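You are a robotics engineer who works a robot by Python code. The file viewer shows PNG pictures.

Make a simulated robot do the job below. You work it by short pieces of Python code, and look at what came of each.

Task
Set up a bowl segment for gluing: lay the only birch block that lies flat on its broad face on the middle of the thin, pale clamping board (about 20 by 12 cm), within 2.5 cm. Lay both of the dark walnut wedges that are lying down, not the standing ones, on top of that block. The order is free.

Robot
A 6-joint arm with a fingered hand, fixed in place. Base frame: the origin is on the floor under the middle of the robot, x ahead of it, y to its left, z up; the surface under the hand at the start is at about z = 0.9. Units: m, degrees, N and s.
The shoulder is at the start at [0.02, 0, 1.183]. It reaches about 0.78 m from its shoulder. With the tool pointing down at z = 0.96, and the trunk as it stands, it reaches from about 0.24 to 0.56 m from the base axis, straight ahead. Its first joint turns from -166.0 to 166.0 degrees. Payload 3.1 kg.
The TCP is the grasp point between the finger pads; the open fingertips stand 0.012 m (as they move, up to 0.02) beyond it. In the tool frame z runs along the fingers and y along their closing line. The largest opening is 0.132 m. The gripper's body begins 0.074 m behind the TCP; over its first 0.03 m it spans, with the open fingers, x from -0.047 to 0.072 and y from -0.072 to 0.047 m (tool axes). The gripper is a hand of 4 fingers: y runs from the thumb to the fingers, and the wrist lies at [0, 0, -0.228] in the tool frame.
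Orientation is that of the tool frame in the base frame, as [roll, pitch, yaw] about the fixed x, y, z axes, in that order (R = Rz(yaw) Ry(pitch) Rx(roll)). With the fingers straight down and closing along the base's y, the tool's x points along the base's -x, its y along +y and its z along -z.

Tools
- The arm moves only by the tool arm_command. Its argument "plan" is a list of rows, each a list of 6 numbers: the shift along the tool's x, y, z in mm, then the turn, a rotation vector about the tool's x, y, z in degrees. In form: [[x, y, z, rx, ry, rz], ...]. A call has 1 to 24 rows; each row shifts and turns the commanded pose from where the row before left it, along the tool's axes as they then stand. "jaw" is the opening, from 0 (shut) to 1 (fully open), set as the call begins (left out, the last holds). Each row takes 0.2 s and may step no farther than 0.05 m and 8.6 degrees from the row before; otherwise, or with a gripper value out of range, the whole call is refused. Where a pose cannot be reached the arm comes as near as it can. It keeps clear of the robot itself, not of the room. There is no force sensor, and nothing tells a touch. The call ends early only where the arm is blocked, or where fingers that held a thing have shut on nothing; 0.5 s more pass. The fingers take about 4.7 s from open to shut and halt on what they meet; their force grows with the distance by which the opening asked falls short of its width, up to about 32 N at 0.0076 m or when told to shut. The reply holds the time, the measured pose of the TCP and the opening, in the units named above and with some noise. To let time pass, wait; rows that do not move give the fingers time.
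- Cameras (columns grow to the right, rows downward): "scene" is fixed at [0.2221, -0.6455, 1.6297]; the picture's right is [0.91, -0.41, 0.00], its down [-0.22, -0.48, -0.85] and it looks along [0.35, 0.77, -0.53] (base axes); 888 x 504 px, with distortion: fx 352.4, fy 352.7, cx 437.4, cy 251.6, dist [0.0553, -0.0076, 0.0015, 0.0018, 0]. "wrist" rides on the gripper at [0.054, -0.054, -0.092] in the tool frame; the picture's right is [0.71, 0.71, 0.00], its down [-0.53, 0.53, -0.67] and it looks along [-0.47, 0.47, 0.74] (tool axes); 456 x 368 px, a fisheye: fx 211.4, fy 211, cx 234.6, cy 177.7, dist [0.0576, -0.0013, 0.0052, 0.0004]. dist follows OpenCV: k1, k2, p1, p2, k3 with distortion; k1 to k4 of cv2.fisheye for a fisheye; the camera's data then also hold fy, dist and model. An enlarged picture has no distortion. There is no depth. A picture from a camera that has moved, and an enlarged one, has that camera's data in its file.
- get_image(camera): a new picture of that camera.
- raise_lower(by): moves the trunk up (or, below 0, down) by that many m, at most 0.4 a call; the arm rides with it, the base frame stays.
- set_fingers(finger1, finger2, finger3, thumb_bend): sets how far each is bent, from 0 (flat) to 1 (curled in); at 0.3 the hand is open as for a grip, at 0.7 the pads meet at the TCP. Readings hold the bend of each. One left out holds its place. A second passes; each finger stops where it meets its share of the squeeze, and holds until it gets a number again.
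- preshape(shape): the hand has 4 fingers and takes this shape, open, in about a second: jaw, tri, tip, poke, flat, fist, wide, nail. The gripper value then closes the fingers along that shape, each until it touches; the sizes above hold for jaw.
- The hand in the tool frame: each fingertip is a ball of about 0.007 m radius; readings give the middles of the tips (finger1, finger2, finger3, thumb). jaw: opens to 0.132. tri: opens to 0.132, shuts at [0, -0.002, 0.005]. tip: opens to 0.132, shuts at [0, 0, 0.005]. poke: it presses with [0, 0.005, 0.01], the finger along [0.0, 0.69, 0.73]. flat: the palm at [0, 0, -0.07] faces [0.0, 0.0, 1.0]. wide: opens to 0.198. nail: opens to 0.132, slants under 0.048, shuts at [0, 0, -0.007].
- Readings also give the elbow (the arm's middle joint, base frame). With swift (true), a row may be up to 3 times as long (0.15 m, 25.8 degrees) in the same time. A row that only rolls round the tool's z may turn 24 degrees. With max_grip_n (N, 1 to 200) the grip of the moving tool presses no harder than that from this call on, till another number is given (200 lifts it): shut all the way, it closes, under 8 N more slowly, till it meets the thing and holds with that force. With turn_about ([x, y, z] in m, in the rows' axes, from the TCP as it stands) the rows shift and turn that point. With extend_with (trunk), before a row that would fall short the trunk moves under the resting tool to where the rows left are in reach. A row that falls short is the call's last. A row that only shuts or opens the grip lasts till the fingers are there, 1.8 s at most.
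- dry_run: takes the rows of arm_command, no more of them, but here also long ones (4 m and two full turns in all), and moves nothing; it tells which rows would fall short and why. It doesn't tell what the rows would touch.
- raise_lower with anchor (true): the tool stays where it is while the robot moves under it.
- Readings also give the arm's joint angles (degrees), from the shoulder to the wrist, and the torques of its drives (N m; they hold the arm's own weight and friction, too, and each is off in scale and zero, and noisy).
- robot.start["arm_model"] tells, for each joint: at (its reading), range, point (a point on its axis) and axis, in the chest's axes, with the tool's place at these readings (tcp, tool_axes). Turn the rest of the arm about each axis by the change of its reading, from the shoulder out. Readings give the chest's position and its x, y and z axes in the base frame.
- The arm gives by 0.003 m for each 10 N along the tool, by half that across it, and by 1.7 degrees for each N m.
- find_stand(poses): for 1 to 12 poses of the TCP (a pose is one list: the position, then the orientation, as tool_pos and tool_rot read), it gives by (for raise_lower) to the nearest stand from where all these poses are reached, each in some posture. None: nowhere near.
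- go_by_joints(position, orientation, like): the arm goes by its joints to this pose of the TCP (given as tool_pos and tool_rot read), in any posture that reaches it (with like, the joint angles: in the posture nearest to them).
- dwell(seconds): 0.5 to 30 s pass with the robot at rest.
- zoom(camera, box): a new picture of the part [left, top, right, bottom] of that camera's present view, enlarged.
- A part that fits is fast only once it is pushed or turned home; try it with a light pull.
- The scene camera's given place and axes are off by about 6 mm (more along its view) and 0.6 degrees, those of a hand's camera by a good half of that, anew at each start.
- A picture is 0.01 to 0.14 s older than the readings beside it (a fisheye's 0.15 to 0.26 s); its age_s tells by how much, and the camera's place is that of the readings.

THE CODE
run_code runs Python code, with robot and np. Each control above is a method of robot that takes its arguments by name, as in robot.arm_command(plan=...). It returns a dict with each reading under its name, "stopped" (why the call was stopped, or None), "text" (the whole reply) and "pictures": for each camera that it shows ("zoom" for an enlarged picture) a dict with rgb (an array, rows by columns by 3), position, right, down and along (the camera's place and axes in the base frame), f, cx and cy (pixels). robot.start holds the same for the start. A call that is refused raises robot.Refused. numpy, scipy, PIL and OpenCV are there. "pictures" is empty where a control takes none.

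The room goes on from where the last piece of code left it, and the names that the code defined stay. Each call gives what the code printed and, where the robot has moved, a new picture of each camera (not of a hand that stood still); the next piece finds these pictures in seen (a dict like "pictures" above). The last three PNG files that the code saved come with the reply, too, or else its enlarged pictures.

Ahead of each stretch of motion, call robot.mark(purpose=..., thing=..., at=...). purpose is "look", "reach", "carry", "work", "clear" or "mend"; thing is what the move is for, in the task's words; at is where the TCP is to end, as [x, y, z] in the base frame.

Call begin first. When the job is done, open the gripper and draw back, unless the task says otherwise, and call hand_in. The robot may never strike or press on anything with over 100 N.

Request:
begin()

```text
The code runs in /workdir/runs/start0.
t: 0.0
tool_pos: [0.3125, 0.2743, 1.1524]
tool_rot: [-180.0, 0.1, 180.0]
width: 0.1322
shape: jaw
bend: [0.3, 0.3, 0.3, 0.3]
fingertips: [[0.0717, 0.0006, 0.0049], [-0.0003, 0.0724, 0.005], [-0.0719, 0.0013, 0.0049], [-0.0003, -0.0729, 0.0052]]
joint angles: [-43.1, 21.4, 0.0, 85.5, 0.0, 73.1, -47.0]
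joint torques: [0.67, -6.82, 1.37, -4.55, 0.06, -0.06, -0.06]
elbow: [0.1133, 0.09, 1.4268]
trunk travel left (down, up): [-0.308, 0.078]
chest position: [0.0008, 0.0008, 1.1817]
chest axes: [[1.0, 0.0004, -0.0008], [-0.0004, 1.0, -0.0014], [0.0008, 0.0014, 1.0]]
at 0 s; pictures: scene, wrist
```

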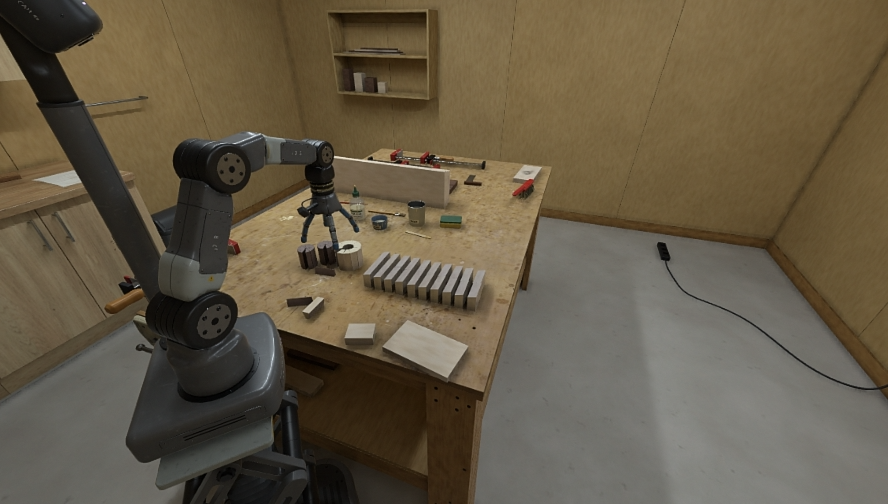

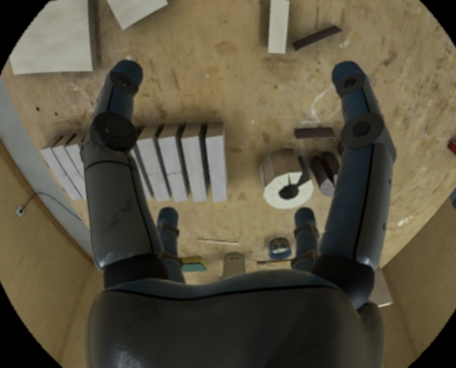

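```python
from PIL import Image
print(robot.start.keys())
print(robot.start['arm_model'])
for k,p in robot.start['pictures'].items():
    print(k,{a:b for a,b in p.items() if a!='rgb'})
z1=robot.zoom(camera='scene',box=[270,220,410,330])['pictures']['zoom']
z2=robot.zoom(camera='scene',box=[330,290,490,390])['pictures']['zoom']
z3=robot.zoom(camera='wrist',box=[230,0,380,220])['pictures']['zoom']
for z in (z1,z2,z3): print({a:b for a,b in z.items() if a!='rgb'}, z['rgb'].shape)
```

```text
dict_keys(['stopped', 'text', 't', 'tool_pos', 'tool_rot', 'width', 'shape', 'bend', 'fingertips', 'joint angles', 'joint torques', 'elbow', 'trunk travel left (down, up)', 'chest position', 'chest axes', 'pictures', 'arm_model'])
{'at': [-43.07, 21.35, 0.0, 85.49, 0.02, 73.14, -46.96], 'range': [[-164.0, 164.0], [-84.0, 118.0], [0.0, 0.0], [2.0, 147.0], [-164.0, 164.0], [-115.0, 115.0], [-172.0, 172.0]], 'point': [[0.0191, -0.0015, -0.1504], [0.019, -0.0017, 0.0007], [0.0409, 0.0187, 0.0775], [0.1147, 0.0876, 0.2445], [0.1823, 0.1508, 0.2518], [0.3109, 0.2711, 0.1988], [0.311, 0.2712, 0.1288]], 'axis': [[0.0008, 0.0014, -1.0], [-0.6829, 0.7305, 0.0005], [0.0, 0.0, 0.0], [-0.6829, 0.7305, 0.0005], [0.6994, 0.654, -0.2882], [-0.6829, 0.7306, 0.0008], [0.0008, 0.0018, -1.0]], 'slides': [False, False, False, False, False, False, False], 'tcp': [0.3111, 0.2715, -0.0291], 'tool_axes': [[-1.0, -0.0004, -0.0008], [-0.0004, 1.0, 0.0018], [0.0008, 0.0018, -1.0]]}
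scene {'position': array([ 0.2221, -0.6455,  1.6297]), 'right': array([ 0.9114, -0.4115,  0.    ]), 'down': array([-0.2182, -0.4832, -0.8479]), 'along': array([ 0.3489,  0.7728, -0.5301]), 'f': 352.4, 'cx': 437.4, 'cy': 251.6, 'fy': 352.7, 'dist': array([ 0.0553, -0.0076,  0.0015,  0.0018,  0.    ]), 'model': 'radial', 'age_s': 0.102}
wrist {'position': array([0.259 , 0.2212, 1.2425]), 'right': array([-7.072e-01,  7.070e-01,  6.000e-04]), 'down': array([0.5267, 0.5263, 0.6674]), 'along': array([ 0.4716,  0.4723, -0.7447]), 'f': 211.4, 'cx': 234.6, 'cy': 177.7, 'fy': 211.0, 'dist': array([ 0.0576, -0.0013,  0.0052,  0.0004]), 'model': 'fisheye', 'age_s': 0.222}
{'position': array([ 0.2221, -0.6455,  1.6297]), 'right': array([ 0.9114, -0.4115,  0.    ]), 'down': array([-0.2182, -0.4832, -0.8479]), 'along': array([ 0.3489,  0.7728, -0.5301]), 'f': 1622.6, 'cx': 888.7, 'cy': 145.4, 'age_s': 0.102} (505, 888, 3)
{'position': array([ 0.2221, -0.6455,  1.6297]), 'right': array([ 0.9114, -0.4115,  0.    ]), 'down': array([-0.2182, -0.4832, -0.8479]), 'along': array([ 0.3489,  0.7728, -0.5301]), 'f': 1800.4, 'cx': 583.1, 'cy': -194.8, 'age_s': 0.102} (505, 888, 3)
{'position': array([0.259 , 0.2212, 1.2425]), 'right': array([-7.072e-01,  7.070e-01,  6.000e-04]), 'down': array([0.5267, 0.5263, 0.6674]), 'along': array([ 0.4716,  0.4723, -0.7447]), 'f': 304.4, 'cx': 74.8, 'cy': 384.6, 'age_s': 0.222} (456, 456, 3)
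at 0 s; pictures: 002_zoom.png, 003_zoom.png, 004_zoom.png
```

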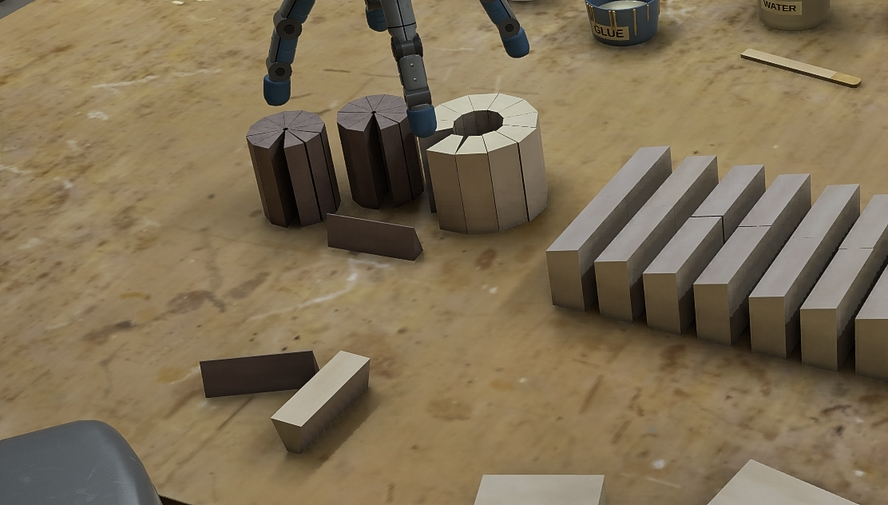

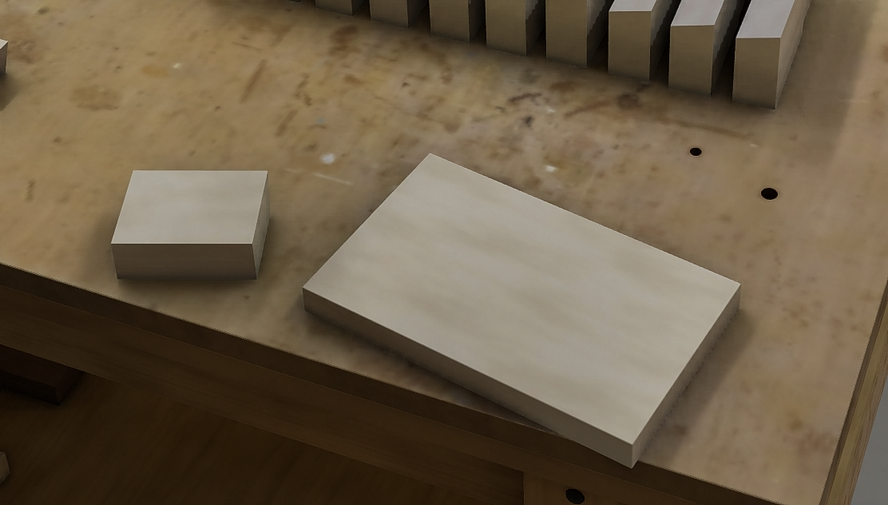

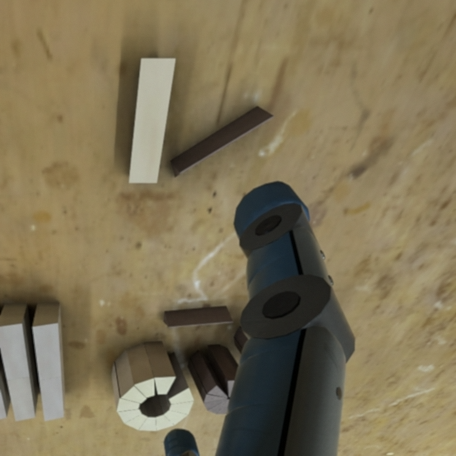

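```python
import cv2
from scipy.spatial.transform import Rotation as Rot
def ray(p,u,v):
    if 'model' in p:
        K=np.array([[p['f'],0,p['cx']],[0,p['fy'],p['cy']],[0,0,1]])
        pt=np.array([[[u,v]]],float)
        if p['model']=='fisheye': n=cv2.fisheye.undistortPoints(pt,K,np.array(p['dist'],float))[0,0]
        else: n=cv2.undistortPoints(pt,K,np.array(p['dist'],float))[0,0]
    else: n=[(u-p['cx'])/p['f'],(v-p['cy'])/p['f']]
    d=n[0]*p['right']+n[1]*p['down']+p['along']
    return np.array(p['position']),d/np.linalg.norm(d)
def onz(p,u,v,z):
    o,d=ray(p,u,v); return o+d*(z-o[2])/d[2]
def tri(*obs):
    A=np.zeros((3,3));b=np.zeros(3);rs=[]
    for p,u,v in obs:
        o,d=ray(p,u,v);M=np.eye(3)-np.outer(d,d);A+=M;b+=M@o;rs.append((o,M))
    x=np.linalg.solve(A,b); return x,[np.linalg.norm(M@(x-o)) for o,M in rs]
def proj(p,X):
    X=np.atleast_2d(X)-p['position']
    c=np.c_[X@p['right'],X@p['down'],X@p['along']]
    if 'model' in p:
        K=np.array([[p['f'],0,p['cx']],[0,p['fy'],p['cy']],[0,0,1]])
        if p['model']=='fisheye': return cv2.fisheye.projectPoints(c[None],np.zeros(3),np.zeros(3),K,np.array(p['dist'],float))[0][0]
        return cv2.projectPoints(c,np.zeros(3),np.zeros(3),K,np.array(p['dist'],float))[0][:,0]
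    return np.c_[p['cx']+p['f']*c[:,0]/c[:,2],p['cy']+p['f']*c[:,1]/c[:,2]]
np.set_printoptions(precision=4,suppress=True)
za=robot.zoom(camera='scene',box=[280,288,335,323])['pictures']['zoom']
zb=robot.zoom(camera='scene',box=[295,245,355,285])['pictures']['zoom']
zc=robot.zoom(camera='wrist',box=[260,0,350,70])['pictures']['zoom']
for z in (za,zb,zc): print({a:b for a,b in z.items() if a!='rgb'}, z['rgb'].shape)
```

```text
{'position': array([ 0.2221, -0.6455,  1.6297]), 'right': array([ 0.9114, -0.4115,  0.    ]), 'down': array([-0.2182, -0.4832, -0.8479]), 'along': array([ 0.3489,  0.7728, -0.5301]), 'f': 5097.5, 'cx': 2309.0, 'cy': -519.6, 'age_s': 0.102} (505, 888, 3)
{'position': array([ 0.2221, -0.6455,  1.6297]), 'right': array([ 0.9114, -0.4115,  0.    ]), 'down': array([-0.2182, -0.4832, -0.8479]), 'along': array([ 0.3489,  0.7728, -0.5301]), 'f': 4456.6, 'cx': 1858.8, 'cy': 84.1, 'age_s': 0.102} (505, 888, 3)
{'position': array([0.259 , 0.2212, 1.2425]), 'right': array([-0.7072,  0.707 ,  0.0006]), 'down': array([0.5267, 0.5263, 0.6674]), 'along': array([ 0.4716,  0.4723, -0.7447]), 'f': 721.1, 'cx': -94.2, 'cy': 851.3, 'age_s': 0.222} (456, 456, 3)
at 0 s; pictures: 005_zoom.png, 006_zoom.png, 007_zoom.png
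```

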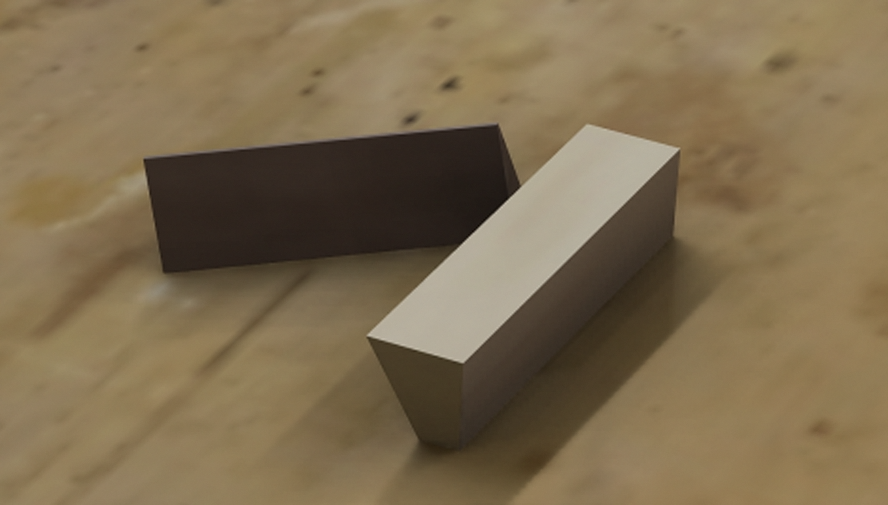

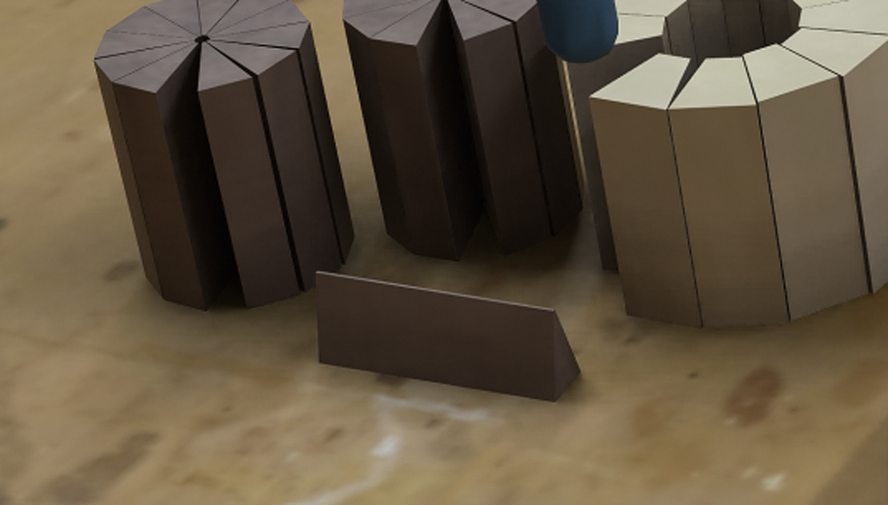

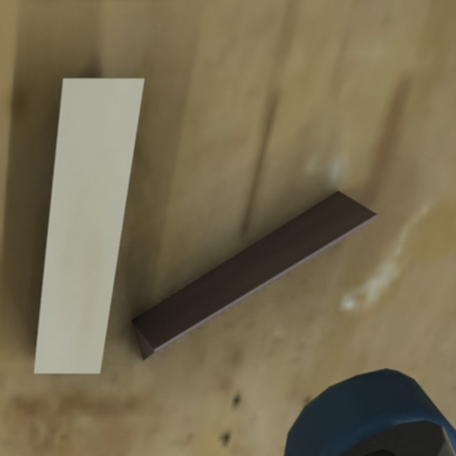

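```python
zd=robot.zoom(camera='wrist',box=[275,105,355,185])['pictures']['zoom']
ze=robot.zoom(camera='wrist',box=[90,0,180,60])['pictures']['zoom']
zf=robot.zoom(camera='wrist',box=[0,0,120,100])['pictures']['zoom']
print('pale top')
for a,b in [((367,337),(144,79)),((464,363),(63,79)),((681,149),(35,373)),((588,124),(100,373))]:
    print(tri((za,*a),(zc,*b)))
print('wedge A')
for a,b in [((144,158),(377,213)),((498,124),(154,351)),((164,272),(339,191))]:
    print(tri((za,*a),(zc,*b)))
```

```text
pale top
(array([0.1857, 0.253 , 0.9172]), [np.float64(0.0006327274530682344), np.float64(0.0006327274530681946)])
(array([0.2033, 0.2353, 0.9181]), [np.float64(0.0008945090275991657), np.float64(0.0008945090275991922)])
(array([0.2562, 0.29  , 0.9161]), [np.float64(0.0015913005134475275), np.float64(0.0015913005134475177)])
(array([0.2388, 0.3077, 0.9156]), [np.float64(0.0014183269986462774), np.float64(0.0014183269986462643)])
wedge A
(array([0.1473, 0.3358, 0.9157]), [np.float64(0.00013979864219571585), np.float64(0.00013979864219574383)])
(array([0.2206, 0.3164, 0.9151]), [np.float64(0.0012248891631800333), np.float64(0.001224889163179991)])
(array([0.1454, 0.3295, 0.8889]), [np.float64(2.5783560146472673e-05), np.float64(2.5783560146536414e-05)])
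at 0 s; pictures: 008_zoom.png, 009_zoom.png, 010_zoom.png
```

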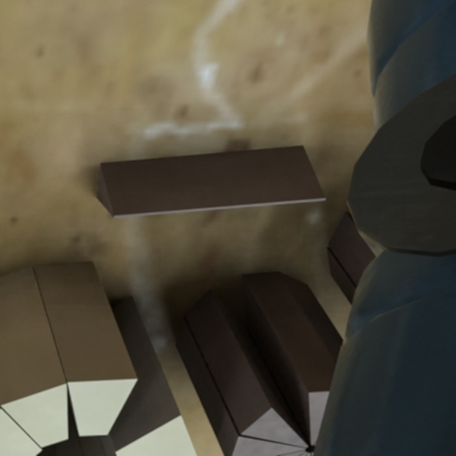

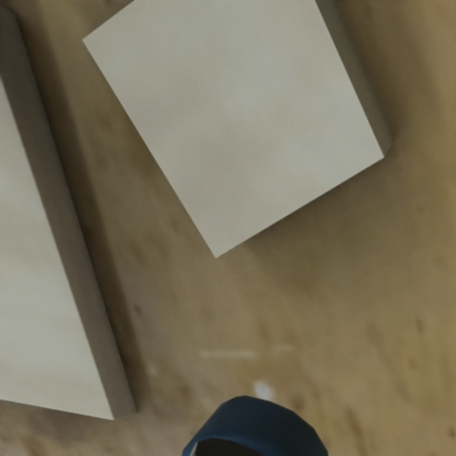

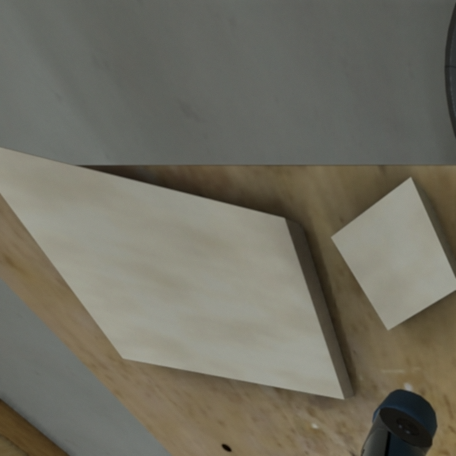

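```python
def T(*o):
    x,r=tri(*o); print(x,np.array(r)); return x
print('wedge B')
B1=T((zb,317,271),(zd,325,199)); B2=T((zb,554,310),(zd,113,215)); B3=T((zb,319,362),(zd,302,146)); B4=T((zb,556,402),(zd,101,163)); B5=T((zb,581,371),(zd,98,192))
print('block')
K1=T((z2,133,170),(ze,384,156));K2=T((z2,267,171),(ze,216,257));K3=T((z2,252,244),(ze,82,40));K4=T((z2,111,243),(zf,411,177))
print('board')
D1=T((z2,431,153),(zf,343,399));D2=T((z2,303,289),(zf,285,217));D3=T((z2,741,285),(zf,123,358))
print('by plane')
for z in (0.905,0.91,0.915):
    print(z,[onz(z2,*a,z) for a in [(431,153),(303,289),(741,285),(633,446)]])
for a in [(117,278),(257,279),(305,309),(632,467)]: print(onz(z2,*a,0.889))
```

```text
wedge B
[0.2554 0.5013 0.9047] [0.002 0.002]
[0.3143 0.4438 0.912 ] [0.0033 0.0033]
[0.2505 0.4932 0.8792] [0.0022 0.0022]
[0.3096 0.4394 0.8841] [0.003 0.003]
[0.318  0.4479 0.8867] [0.0024 0.0024]
block
[0.3014 0.1393 0.9217] [0.0018 0.0018]
[0.3702 0.1076 0.9225] [0.0025 0.0025]
[0.3472 0.0563 0.9228] [0.0022 0.0022]
[0.2782 0.088  0.9222] [0.0014 0.0014]
board
[0.4619 0.0924 0.9148] [0.0031 0.0031]
[0.3642 0.0236 0.9129] [0.0017 0.0017]
[ 0.5755 -0.0689  0.9149] [0.0027 0.0027]
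by plane
0.905 [array([0.4621, 0.1004, 0.905 ]), array([0.3641, 0.0305, 0.905 ]), array([ 0.5774, -0.0628,  0.905 ]), array([ 0.4804, -0.132 ,  0.905 ])]
0.91 [array([0.4604, 0.0953, 0.91  ]), array([0.3631, 0.0258, 0.91  ]), array([ 0.575 , -0.0668,  0.91  ]), array([ 0.4786, -0.1356,  0.91  ])]
0.915 [array([0.4587, 0.0901, 0.915 ]), array([0.3621, 0.0211, 0.915 ]), array([ 0.5725, -0.0708,  0.915 ]), array([ 0.4768, -0.1391,  0.915 ])]
[0.2769 0.0949 0.889 ]
[0.3464 0.0627 0.889 ]
[0.3641 0.0313 0.889 ]
[ 0.4803 -0.1316  0.889 ]
at 0 s; pictures: none, as the robot has not moved
```

```python
zh=robot.zoom(camera='scene',box=[280,170,380,260])['pictures']['zoom']
zk=robot.zoom(camera='scene',box=[335,315,390,352])['pictures']['zoom']
zw=robot.zoom(camera='wrist',box=[80,40,400,300])['pictures']['zoom']
print(robot.find_stand(poses=[[0.283,0.47,0.905,180,0,180-43.5],[0.184,0.326,0.905,180,0,165],[0.324,0.098,0.905,180,0,155],[0.47,-0.022,0.95,180,0,125],[0.283,0.47,1.02,180,0,180-43.5]])['text'])
```

```text
by: None
at 0 s; pictures: scene, wrist, 011_zoom.png, 012_zoom.png, 013_zoom.png
```

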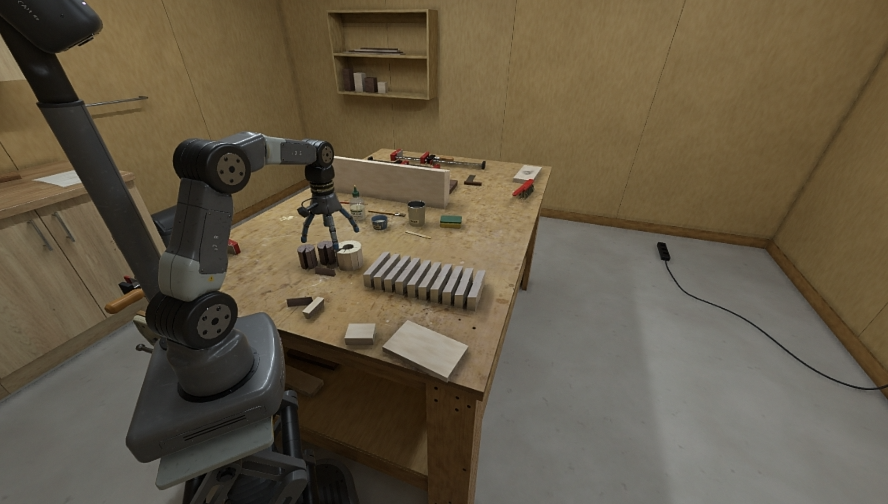

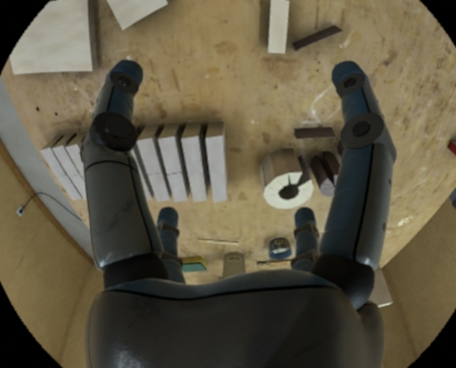

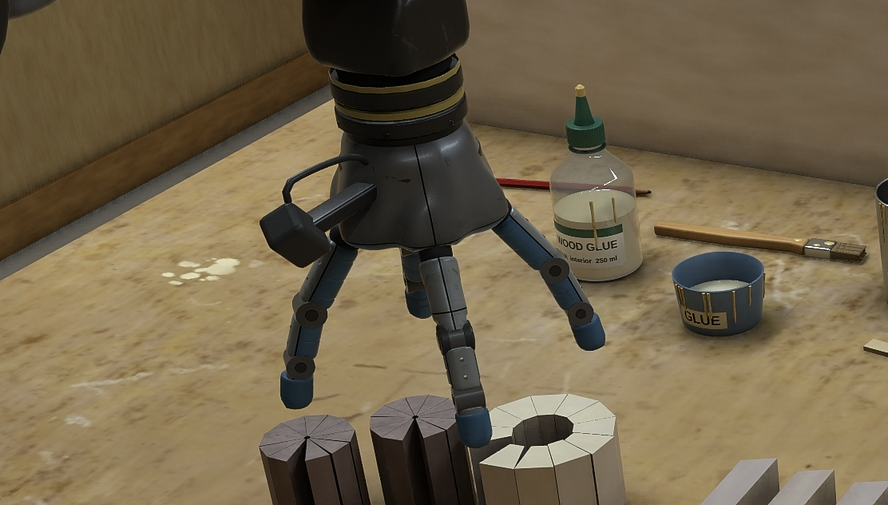

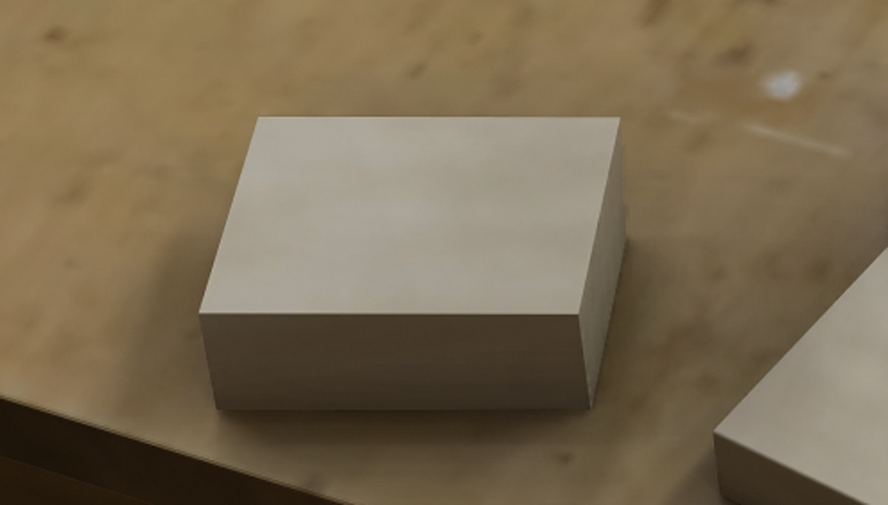

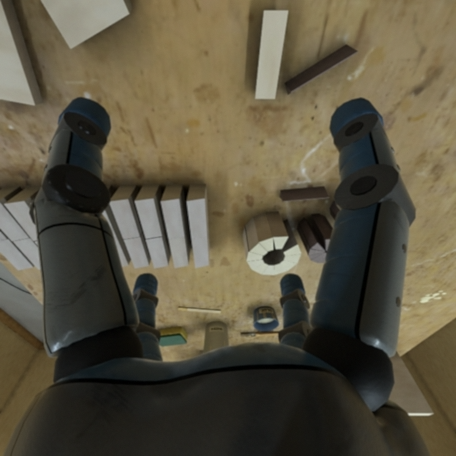

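```python
for P in [[0.283,0.47,0.905,180,0,180-43.5],[0.184,0.326,0.905,180,0,165],[0.324,0.098,0.905,180,0,155],[0.47,-0.022,0.95,180,0,125],[0.283,0.47,1.02,180,0,180-43.5],[0.283,0.47,0.96,180,0,180-43.5]]:
    print(P,robot.find_stand(poses=[P])['text'])
def Rof(rot): return Rot.from_euler('xyz',rot,degrees=True)
def Rdown(psi): return Rof([180,0,180+psi])
def rows_from(p0,R0,poses):
    rows=[];p=np.array(p0,float);R=R0
    for q,S in poses:
        rows.append([*(R.inv().apply(np.array(q)-p)*1000),*(R.inv()*S).as_rotvec(degrees=True)]);p=np.array(q,float);R=S
    return [[float(v) for v in r] for r in rows]
p0=np.array(robot.start['tool_pos']);R0=Rof(robot.start['tool_rot'])
print(robot.dry_run(plan=rows_from(p0,R0,[([0.324,0.098,1.0],Rdown(-24.7)),([0.324,0.098,0.905],Rdown(-24.7)),([0.47,-0.022,0.97],Rdown(-55)),([0.47,-0.022,0.92],Rdown(-55)),([0.184,0.326,1.0],Rdown(-15)),([0.184,0.326,0.90],Rdown(-15)),([0.27,0.45,1.0],Rdown(-43.5)),([0.283,0.47,0.95],Rdown(-43.5)),([0.283,0.47,0.9],Rdown(-43.5))]))['text'])
```

```text
[0.283, 0.47, 0.905, 180, 0, 136.5] by: None
[0.184, 0.326, 0.905, 180, 0, 165] by: 0.0
[0.324, 0.098, 0.905, 180, 0, 155] by: 0.0
[0.47, -0.022, 0.95, 180, 0, 125] by: 0.0
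[0.283, 0.47, 1.02, 180, 0, 136.5] by: None
[0.283, 0.47, 0.96, 180, 0, 136.5] by: None
every row is in reach
fingertips at the last pose, as now bent (base frame): [[0.23, 0.519, 0.895], [0.332, 0.521, 0.895], [0.334, 0.42, 0.895], [0.232, 0.416, 0.895]]
at 0 s; pictures: scene, wrist
```

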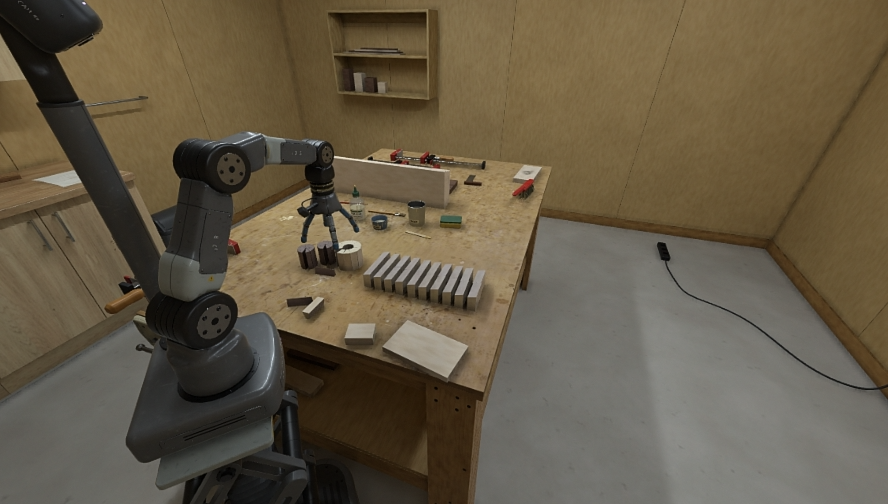

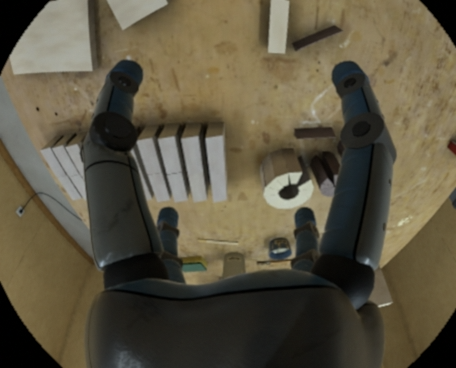

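```python
from scipy.optimize import least_squares
from PIL import ImageDraw
P={}; PR={}
def addp(n,v,s=None):
    P[n]=np.array(v,float)
    if s is not None: PR[n]=(np.array(v,float),np.array(s,float))
d2r=np.pi/180
addp('scene',[0]*6,[.005,.005,.008]+[.5*d2r]*3)
addp('wrist',[0]*6,[.003,.003,.004]+[.3*d2r]*3)
addp('w0',[0]*6,[.0005]*3+[.08*d2r]*3)
addp('tz',[.892],[.02])
addp('blockd',[.076,.056,.027],[.01]*3);addp('boardd',[.2,.12,.018],[.01]*3);addp('wd',[.076,.015,.027],[.01]*3);addp('paled',[.076,.025,.027],[.01]*3)
addp('block',[.324,.098,-24.7*d2r]);addp('board',[.47,-.022,-54.8*d2r]);addp('A',[.184,.326,-15*d2r]);addp('B',[.283,.47,-43.5*d2r]);addp('pale',[.221,.271,46*d2r])
DIM={'block':'blockd','board':'boardd','A':'wd','B':'wd','pale':'paled','block2':'blockd','A2':'wd','B2':'wd'}
def pt(Q,o,c):
    if o=='fix': return np.array(c)
    if o=='free': return Q[c]
    x,y,a=Q[o];L,W,H=Q[DIM[o]]
    z0=Q['tz'][0]
    if o.endswith('2'): z0=z0+Q['boardd'][2]
    if o in('A2','B2'): z0=z0+Q['blockd'][2]
    u,v=c[0]*L/2,c[1]*W/2
    return np.array([x+u*np.cos(a)-v*np.sin(a),y+u*np.sin(a)+v*np.cos(a),z0+c[2]*H])
def cam(Q,p,keys):
    R=np.c_[p['right'],p['down'],p['along']];o=np.array(p['position'],float)
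    for k in keys:
        o=o+R@Q[k][:3];R=R@Rot.from_rotvec(Q[k][3:]).as_matrix()
    q=dict(p);q.update(position=o,right=R[:,0],down=R[:,1],along=R[:,2]);return q
OBS=[]
def ob(p,keys,lst,s=1.5): OBS.append((p,keys,lst,s))
S=('scene',);W0=('wrist','w0')
ob(za,S,[('pale',(-1,1,1),(367,337)),('pale',(-1,-1,1),(464,363)),('pale',(1,-1,1),(681,149)),('pale',(1,1,1),(588,124)),('A',(-1,0,1),(144,158)),('A',(1,0,1),(498,124)),('A',(-1,-1,0),(164,272))],2.5)
ob(zc,W0,[('pale',(-1,1,1),(144,79)),('pale',(-1,-1,1),(63,79)),('pale',(1,-1,1),(35,373)),('pale',(1,1,1),(100,373)),('A',(-1,0,1),(377,213)),('A',(1,0,1),(154,351)),('A',(-1,-1,0),(339,191)),('A',(1,-1,0),(132,321)),('A',(1,1,0),(144,361))],1.5)
ob(zb,S,[('B',(-1,0,1),(317,271)),('B',(1,0,1),(554,310)),('B',(-1,-1,0),(319,362)),('B',(1,-1,0),(556,402)),('B',(1,1,0),(581,371))],2.5)
ob(zd,W0,[('B',(-1,0,1),(325,199)),('B',(1,0,1),(113,215)),('B',(-1,-1,0),(302,146)),('B',(1,-1,0),(101,163)),('B',(1,1,0),(98,192))],1.5)
ob(zk,S,[('block',(-1,1,1),(258,117)),('block',(1,1,1),(620,118)),('block',(1,-1,1),(579,314)),('block',(-1,-1,1),(199,313)),('block',(-1,-1,0),(217,409)),('block',(1,-1,0),(591,409))],2.5)
ob(ze,W0,[('block',(-1,1,1),(384,156)),('block',(1,1,1),(216,257)),('block',(1,-1,1),(82,40)),('block',(-1,1,0),(393,143)),('board',(-1,1,1),(113,419)),('board',(-1,1,0),(136,411))],1.5)
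ob(zf,W0,[('block',(-1,-1,1),(411,177)),('board',(-1,1,1),(343,399)),('board',(-1,-1,1),(285,217)),('board',(1,1,1),(123,358))],1.5)
ob(z2,S,[('board',(-1,1,1),(431,153)),('board',(-1,-1,1),(303,289)),('board',(1,1,1),(741,285)),('board',(1,-1,1),(633,446)),('board',(-1,-1,0),(305,309)),('board',(1,-1,0),(632,467))],1.5)
def resid(Q,split=False):
    r=[]
    for p,keys,lst,s in OBS:
        c=cam(Q,p,keys)
        r.append(((proj(c,np.array([pt(Q,o,k) for o,k,_ in lst]))-np.array([u for _,_,u in lst]))/s).ravel())
    if split: return r
    for n,(m,s) in PR.items(): r.append((Q[n]-m)/s)
    return np.concatenate(r)
def solve(show=True):
    names=list(P);sz=np.cumsum([0]+[len(P[n]) for n in names])
    un=lambda x:{n:x[sz[i]:sz[i+1]] for i,n in enumerate(names)}
    s=least_squares(lambda x:resid(un(x)),np.concatenate([P[n] for n in names]),x_scale=1e-3,loss='soft_l1',f_scale=2)
    P.update(un(s.x.copy()));sd=un(np.sqrt(np.diag(np.linalg.pinv(s.jac.T@s.jac))))
    if show:
        for n in names: print(n,P[n],'+-',sd[n])
        print([round(float(np.abs(r).max()),1) for r in resid(P,True)])
solve()
def overlay(p,keys,pts,name,r=None):
    im=Image.fromarray(p['rgb']).copy();d=ImageDraw.Draw(im);c=cam(P,p,keys)
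    for X in pts:
        u,v=proj(c,X)[0];k=3 if r is None else r*p['f']/((X-c['position'])@c['along'])
        d.ellipse([u-k,v-k,u+k,v+k],outline=(255,0,0))
    im.save(name)
tips=p0+R0.apply(robot.start['fingertips'])
overlay(zh,S,tips,'o1.png',.007);overlay(zw,W0,tips,'o2.png',.007)
```

```text
scene [ 0.0001  0.0007 -0.0012  0.0079  0.0025  0.0017] +- [0.004  0.0034 0.0073 0.0027 0.0036 0.0033]
wrist [ 0.0001  0.0001  0.0004 -0.0014 -0.001  -0.0026] +- [0.0029 0.0027 0.0037 0.0041 0.0036 0.0036]
w0 [ 0.      0.      0.     -0.0001 -0.0001 -0.0002] +- [0.0005 0.0005 0.0005 0.0014 0.0014 0.0014]
tz [0.9025] +- [0.0046]
blockd [0.0752 0.0554 0.0261] +- [0.0007 0.0006 0.0006]
boardd [0.1978 0.1186 0.0163] +- [0.0017 0.0011 0.0007]
wd [0.0739 0.0139 0.026 ] +- [0.0007 0.0005 0.0005]
paled [0.0739 0.024  0.0256] +- [0.0007 0.0004 0.0006]
block [ 0.3263  0.0999 -0.4235] +- [0.0031 0.0032 0.0058]
board [ 0.4718 -0.02   -0.9561] +- [0.0035 0.0034 0.005 ]
A [ 0.1884  0.322  -0.2598] +- [0.0034 0.0039 0.0074]
B [ 0.2865  0.4571 -0.6924] +- [0.0036 0.0049 0.0083]
pale [0.2244 0.2695 0.7903] +- [0.0033 0.0036 0.0066]
[0.5, 1.0, 0.7, 1.7, 1.0, 13.0, 0.9, 0.8]
at 0 s; pictures: o1.png, o2.png
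```

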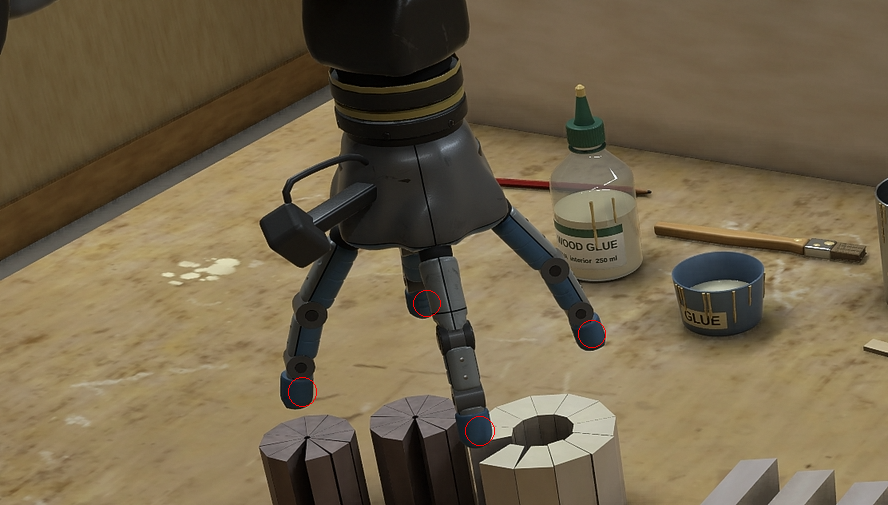

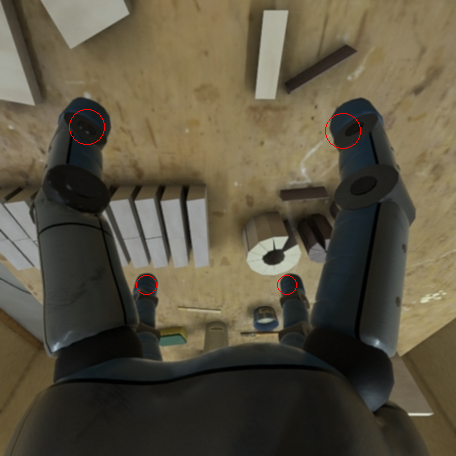

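```python
print(resid(P,True)[5].reshape(-1,2))
nom=np.array([[.0725,0,.005],[0,.0725,.005],[-.0725,0,.005],[0,-.0725,.005]])
tips=p0+R0.apply(nom)
ob(zh,S,[('fix',tuple(t),u) for t,u in zip(tips,[(297,393),(420,303),(590,335),(475,431)])],3)
solve()
cmd={'p':p0.copy(),'R':R0}
last=robot.start
def path(wps,R1=None,step=0.03,ease=True,rot_frac=(0,1)):
    """smooth curve from the commanded pose along control points (B-spline), eased in time"""
    from scipy.interpolate import BSpline
    C=np.array([cmd['p'],*wps],float);k=min(len(C)-1,3 if len(C)<=4 else 2)
    t=np.r_[[0]*k,np.linspace(0,1,len(C)-k+1),[1]*k]
    X=BSpline(t,C,k)(np.linspace(0,1,400));s=np.r_[0,np.cumsum(np.linalg.norm(np.diff(X,axis=0),axis=1))]
    R1=cmd['R'] if R1 is None else R1;rv=(cmd['R'].inv()*R1).as_rotvec()
    n=int(min(24,max(2,np.ceil(1.3*s[-1]/step),np.ceil(1.3*np.linalg.norm(rv)/d2r/7/(rot_frac[1]-rot_frac[0])))))
    w=np.minimum(1,np.minimum(np.arange(n)+.7,n-np.arange(n)-.3)/max(1,n*.25)) if ease else np.ones(n)
    f=np.cumsum(w)/w.sum()
    return [(np.array([np.interp(a*s[-1],s,X[:,i]) for i in range(3)]),cmd['R']*Rot.from_rotvec(rv*np.clip((a-rot_frac[0])/(rot_frac[1]-rot_frac[0]),0,1))) for a in f]
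def show(r): print({k:r.get(k) for k in('stopped','t','tool_pos','tool_rot','width','shape','bend','fingertips','joint angles')})
def go(poses,**kw):
    global last
    last=robot.arm_command(plan=rows_from(cmd['p'],cmd['R'],poses),**kw)
    cmd['p'],cmd['R']=np.array(poses[-1][0]),poses[-1][1]
    show(last);print('cmd',cmd['p'],cmd['R'].as_euler('xyz',degrees=True))
    if last['stopped']: print(last['text']); raise RuntimeError('stopped')
    return last
bx,by,ba=P['block']
robot.mark(purpose='reach',thing='birch block lying flat',at=[float(bx),float(by),0.918])
go(path([[bx,by,1.10],[bx,by,0.985]],Rdown(ba/d2r),step=.035),jaw=0.8)
```

```text
[[-0.8682 -1.2058]
 [-0.401  -0.415 ]
 [-0.1523 -0.1122]
 [ 7.0665 12.9911]
 [ 0.4475 -0.302 ]
 [-0.2929  0.4645]]
scene [ 0.0007  0.0006 -0.0005  0.0078  0.0037  0.0025] +- [0.0036 0.0025 0.0064 0.0026 0.0033 0.0031]
wrist [-0.001   0.0007  0.0017 -0.0018 -0.0021 -0.002 ] +- [0.0023 0.0015 0.0029 0.004  0.0033 0.0034]
w0 [-0.      0.      0.     -0.0001 -0.0001 -0.0001] +- [0.0005 0.0005 0.0005 0.0014 0.0014 0.0014]
tz [0.902] +- [0.0035]
blockd [0.0752 0.0554 0.0261] +- [0.0007 0.0005 0.0006]
boardd [0.1978 0.1186 0.0163] +- [0.0016 0.001  0.0007]
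wd [0.0739 0.0139 0.026 ] +- [0.0007 0.0005 0.0005]
paled [0.0739 0.024  0.0256] +- [0.0007 0.0004 0.0006]
block [ 0.3281  0.1    -0.4249] +- [0.0013 0.0031 0.0054]
board [ 0.4734 -0.0201 -0.9576] +- [0.0021 0.0031 0.0046]
A [ 0.1905  0.3222 -0.2611] +- [0.0012 0.0039 0.0072]
B [ 0.2888  0.4572 -0.6935] +- [0.0012 0.0048 0.0081]
pale [0.2264 0.2697 0.7889] +- [0.0011 0.0036 0.0063]
[0.5, 1.0, 0.7, 1.7, 1.0, 13.0, 0.9, 0.8, 0.7]
{'stopped': None, 't': 2.6, 'tool_pos': [0.332, 0.0981, 0.9837], 'tool_rot': [-179.9, 0.0, 155.5], 'width': 0.1047, 'shape': 'jaw', 'bend': [0.38, 0.38, 0.38, 0.38], 'fingertips': [[0.0604, 0.0001, 0.005], [-0.0001, 0.0604, 0.005], [-0.06, -0.0003, 0.0052], [0.0001, -0.0598, 0.0052]], 'joint angles': [-17.5, 24.8, 0.0, 121.0, 0.1, 34.2, -48.3]}
cmd [0.3281 0.1    0.985 ] [180.       0.     155.6523]
at 3 s; pictures: scene, wrist
```

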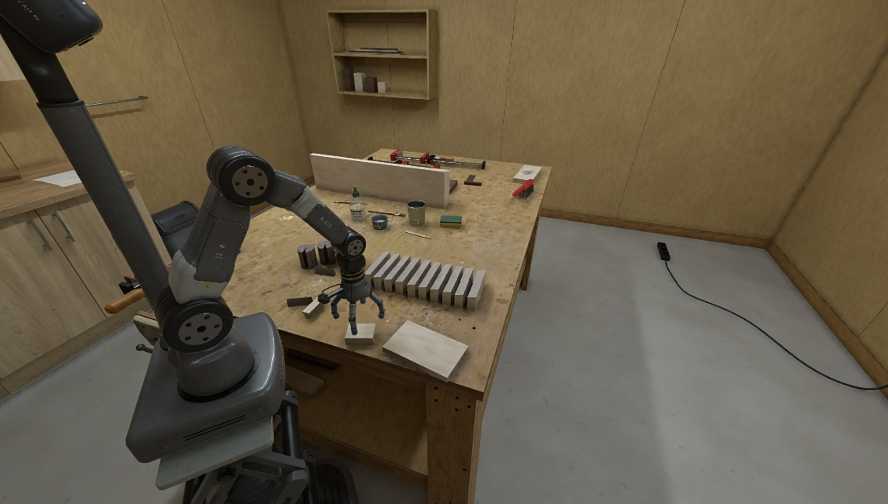

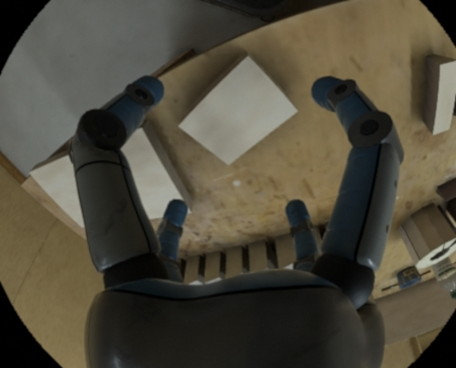

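```python
for i in range(6):
    r=robot.get_image(camera='wrist');p=r['pictures']['wrist']
    print(r.get('t'),r.get('tool_pos'),r.get('tool_rot'),p['position'],p['along'],r.get('chest position'))
print(r['text']);print(last['text'])
y1=robot.zoom(camera='wrist',box=[160,40,320,230])['pictures']['zoom']
y2=robot.zoom(camera='scene',box=[315,285,405,355])['pictures']['zoom']
y3=robot.zoom(camera='wrist',box=[405,40,456,145])['pictures']['zoom']
print(proj(cam(P,y1,('wrist',)),[pt(P,'block',c) for c in[(-1,-1,1),(-1,1,1),(1,1,1),(1,-1,1)]]))
```

```text
None None None [0.2594 0.0732 1.0763] [ 0.6251  0.2356 -0.7442] None
None None None [0.2594 0.0732 1.0763] [ 0.6251  0.2356 -0.7442] None
None None None [0.2594 0.0732 1.0763] [ 0.6251  0.2356 -0.7442] None
None None None [0.2594 0.0732 1.0763] [ 0.6251  0.2356 -0.7442] None
None None None [0.2594 0.0732 1.0763] [ 0.6251  0.2356 -0.7442] None
None None None [0.2594 0.0732 1.0763] [ 0.6251  0.2356 -0.7442] None
taken
t: 2.6
tool_pos: [0.332, 0.0981, 0.9837]
tool_rot: [-179.9, 0.0, 155.5]
width: 0.1047
shape: jaw
bend: [0.38, 0.38, 0.38, 0.38]
fingertips: [[0.0604, 0.0001, 0.005], [-0.0001, 0.0604, 0.005], [-0.06, -0.0003, 0.0052], [0.0001, -0.0598, 0.0052]]
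joint angles: [-17.5, 24.8, 0.0, 121.0, 0.1, 34.2, -48.3]
joint torques: [0.08, -5.65, 1.28, -3.19, 0.06, -0.13, -0.07]
elbow: [0.1597, 0.0427, 1.4192]
joints allow a turn about the tool's z of: [220.0, -120.0]
trunk travel left (down, up): [-0.308, 0.078]
chest position: [0.0011, 0.0022, 1.1821]
chest axes: [[1.0, 0.0, -0.0008], [0.0, 1.0, -0.0009], [0.0008, 0.0009, 1.0]]
[[244.3529  67.5111]
 [350.71   197.0203]
 [202.0511 315.3852]
 [ 95.1613 233.3422]]
at 3 s; pictures: 032_zoom.png, 033_zoom.png, 034_zoom.png
```

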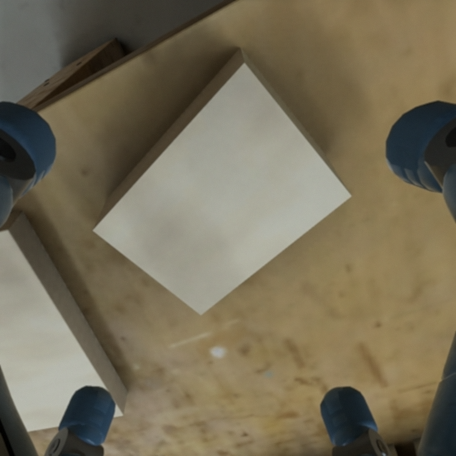

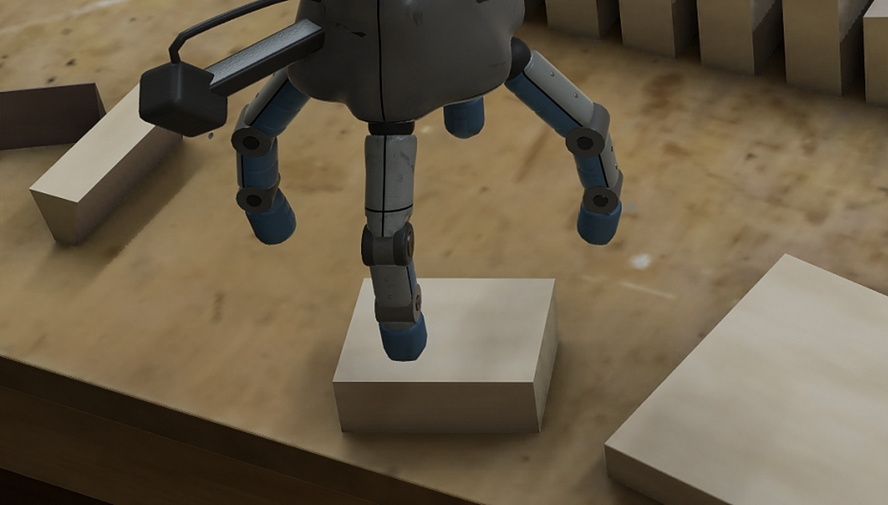

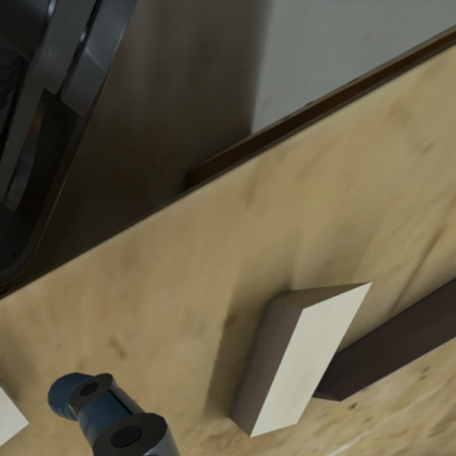

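```python
OBS[5][2].pop(3)
PR['w0']=(np.zeros(6),np.array([.0008]*3+[.08*d2r]*3))
def neww(n): addp(n,[0]*6,[.0008]*3+[.08*d2r]*3); return ('wrist',n)
W1=neww('w1')
ob(y1,W1,[('block',(-1,-1,1),(244,63)),('block',(-1,1,1),(351.5,196)),('block',(1,1,1),(201,315)),('block',(1,-1,1),(93,231)),('block',(-1,-1,0),(240,46)),('board',(-1,1,1),(123,415))],1.2)
ob(y3,W1,[('pale',(-1,1,1),(372,282)),('pale',(-1,-1,1),(303,309)),('pale',(1,-1,1),(251,437)),('pale',(1,1,1),(297,423)),('A',(1,0,1),(341,401))],1.5)
# tool pose from the wrist camera's place
w=robot.start['pictures']['wrist']
Rc_t=np.array([[.7071,.7071,0],[-.5265,.5265,-.6675],[-.472,.472,.7446]]).T
def tool_from_cam(p):
    R=Rot.from_matrix(np.c_[p['right'],p['down'],p['along']]@Rc_t.T)
    return p['position']-R.apply([.054,-.054,-.092]),R
for p in (w,y1):
    a,R=tool_from_cam(p);print(a,R.as_euler('xyz',degrees=True))
a,R=tool_from_cam(y1);a=(a+np.array(last['tool_pos']))/2
tips=a+R.apply(last['fingertips'])
print(proj(cam(P,y2,S),tips))
ob(y2,S,[('fix',tuple(t),u) for t,u in zip(tips,[(276,225),(464,120),(597,226),(405,340)])],4)
solve()
```

```text
[0.3129 0.2752 1.1505] [ 179.9805   -0.0274 -179.9925]
[0.3309 0.1002 0.9843] [179.9236  -0.0244 155.5746]
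[[278.9091 228.364 ]
 [468.7498 124.1576]
 [600.339  229.0594]
 [408.7607 343.5237]]
scene [ 0.0013 -0.0009 -0.0045  0.0062  0.0047  0.0014] +- [0.003  0.0024 0.0033 0.0024 0.003  0.0023]
wrist [-0.0012  0.0013  0.0032  0.0016 -0.0022 -0.003 ] +- [0.0018 0.001  0.0021 0.0031 0.0028 0.0028]
w0 [-0.      0.0001 -0.0004  0.0001 -0.0003  0.    ] +- [0.0007 0.0007 0.0007 0.0013 0.0013 0.0012]
tz [0.9002] +- [0.0021]
blockd [0.0757 0.056  0.0265] +- [0.0004 0.0003 0.0005]
boardd [0.1986 0.119  0.0169] +- [0.0009 0.0007 0.0006]
wd [0.0742 0.014  0.0261] +- [0.0004 0.0005 0.0004]
paled [0.0741 0.024  0.0259] +- [0.0004 0.0003 0.0006]
block [ 0.3287  0.0995 -0.4275] +- [0.0008 0.0021 0.0041]
board [ 0.4748 -0.0212 -0.9569] +- [0.0013 0.0021 0.004 ]
A [ 0.1906  0.3222 -0.2611] +- [0.0009 0.0025 0.0066]
B [ 0.2892  0.4574 -0.693 ] +- [0.0011 0.0031 0.0076]
pale [0.2266 0.2696 0.7893] +- [0.0007 0.0024 0.0054]
w1 [-0.0001 -0.      0.0005 -0.      0.0002 -0.0002] +- [0.0007 0.0007 0.0007 0.0014 0.0013 0.0013]
[0.4, 0.9, 0.7, 2.0, 0.2, 0.5, 0.8, 1.1, 0.6, 1.3, 0.5, 0.6]
at 3 s; pictures: none, as the robot has not moved
```

```python
cmd['p']=np.array([0.3305,0.0997,0.984])
bx,by,ba=P['block']
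robot.mark(purpose='reach',thing='birch block lying flat',at=[float(bx),float(by),0.920])
go(path([[bx,by,0.96],[bx,by,0.920]],step=.018),jaw=0.74)
def hold(n=1): return [(cmd['p'],cmd['R'])]*n
go(hold(1),jaw=0,max_grip_n=15)
print(tool_from_cam(last['pictures']['wrist'])[0] if last['pictures'] else None)
```

```text
{'stopped': None, 't': 4.8, 'tool_pos': [0.3259, 0.0991, 0.9206], 'tool_rot': [-179.8, -0.1, 155.6], 'width': 0.0959, 'shape': 'jaw', 'bend': [0.41, 0.41, 0.41, 0.41], 'fingertips': [[0.0549, -0.0003, 0.0053], [0.0, 0.055, 0.0046], [-0.0554, -0.0008, 0.0047], [-0.0001, -0.0545, 0.0049]], 'joint angles': [-17.8, 35.6, 0.0, 122.0, 0.0, 22.4, -47.9]}
cmd [0.3287 0.0995 0.92  ] [180.       0.     155.6523]
{'stopped': None, 't': 7.5, 'tool_pos': [0.3259, 0.0991, 0.9206], 'tool_rot': [-179.8, -0.1, 155.6], 'width': 0.0624, 'shape': 'jaw', 'bend': [0.49, 0.59, 0.49, 0.51], 'fingertips': [[0.0405, -0.0005, 0.0054], [-0.0001, 0.0262, 0.0038], [-0.0418, -0.0006, 0.0052], [0.0004, -0.0367, 0.004]], 'joint angles': [-17.9, 35.6, 0.0, 122.0, 0.0, 22.5, -47.8]}
cmd [0.3287 0.0995 0.92  ] [180.       0.     155.6523]
None
at 8 s; pictures: scene, wrist
```

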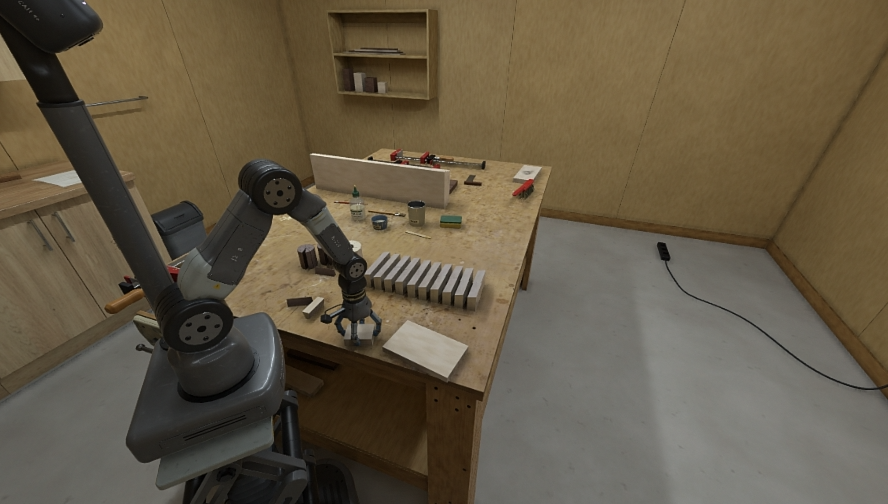

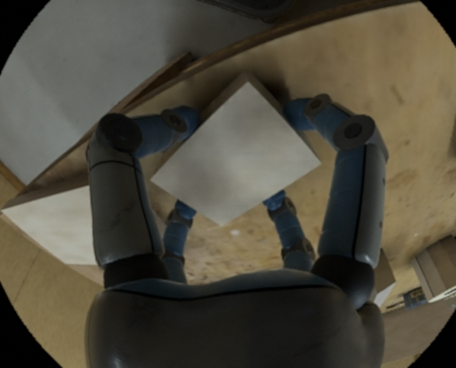

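```python
x1=robot.zoom(camera='wrist',box=[130,50,340,250])['pictures']['zoom']
x2=robot.zoom(camera='scene',box=[325,305,395,355])['pictures']['zoom']
a,R=tool_from_cam(x1);print(a,R.as_euler('xyz',degrees=True))
cs=[pt(P,'block',(i,j,k)) for i in(-1,1) for j in (-1,1) for k in (0,1)]
overlay(x1,('wrist',),cs+list(a+R.apply(last['fingertips'])),'o1.png');overlay(x2,S,cs+list(a+R.apply(last['fingertips'])),'o2.png')
```

```text
[0.3276 0.0998 0.9213] [-179.8887   -0.0034  155.6605]
at 8 s; pictures: o1.png, o2.png
```

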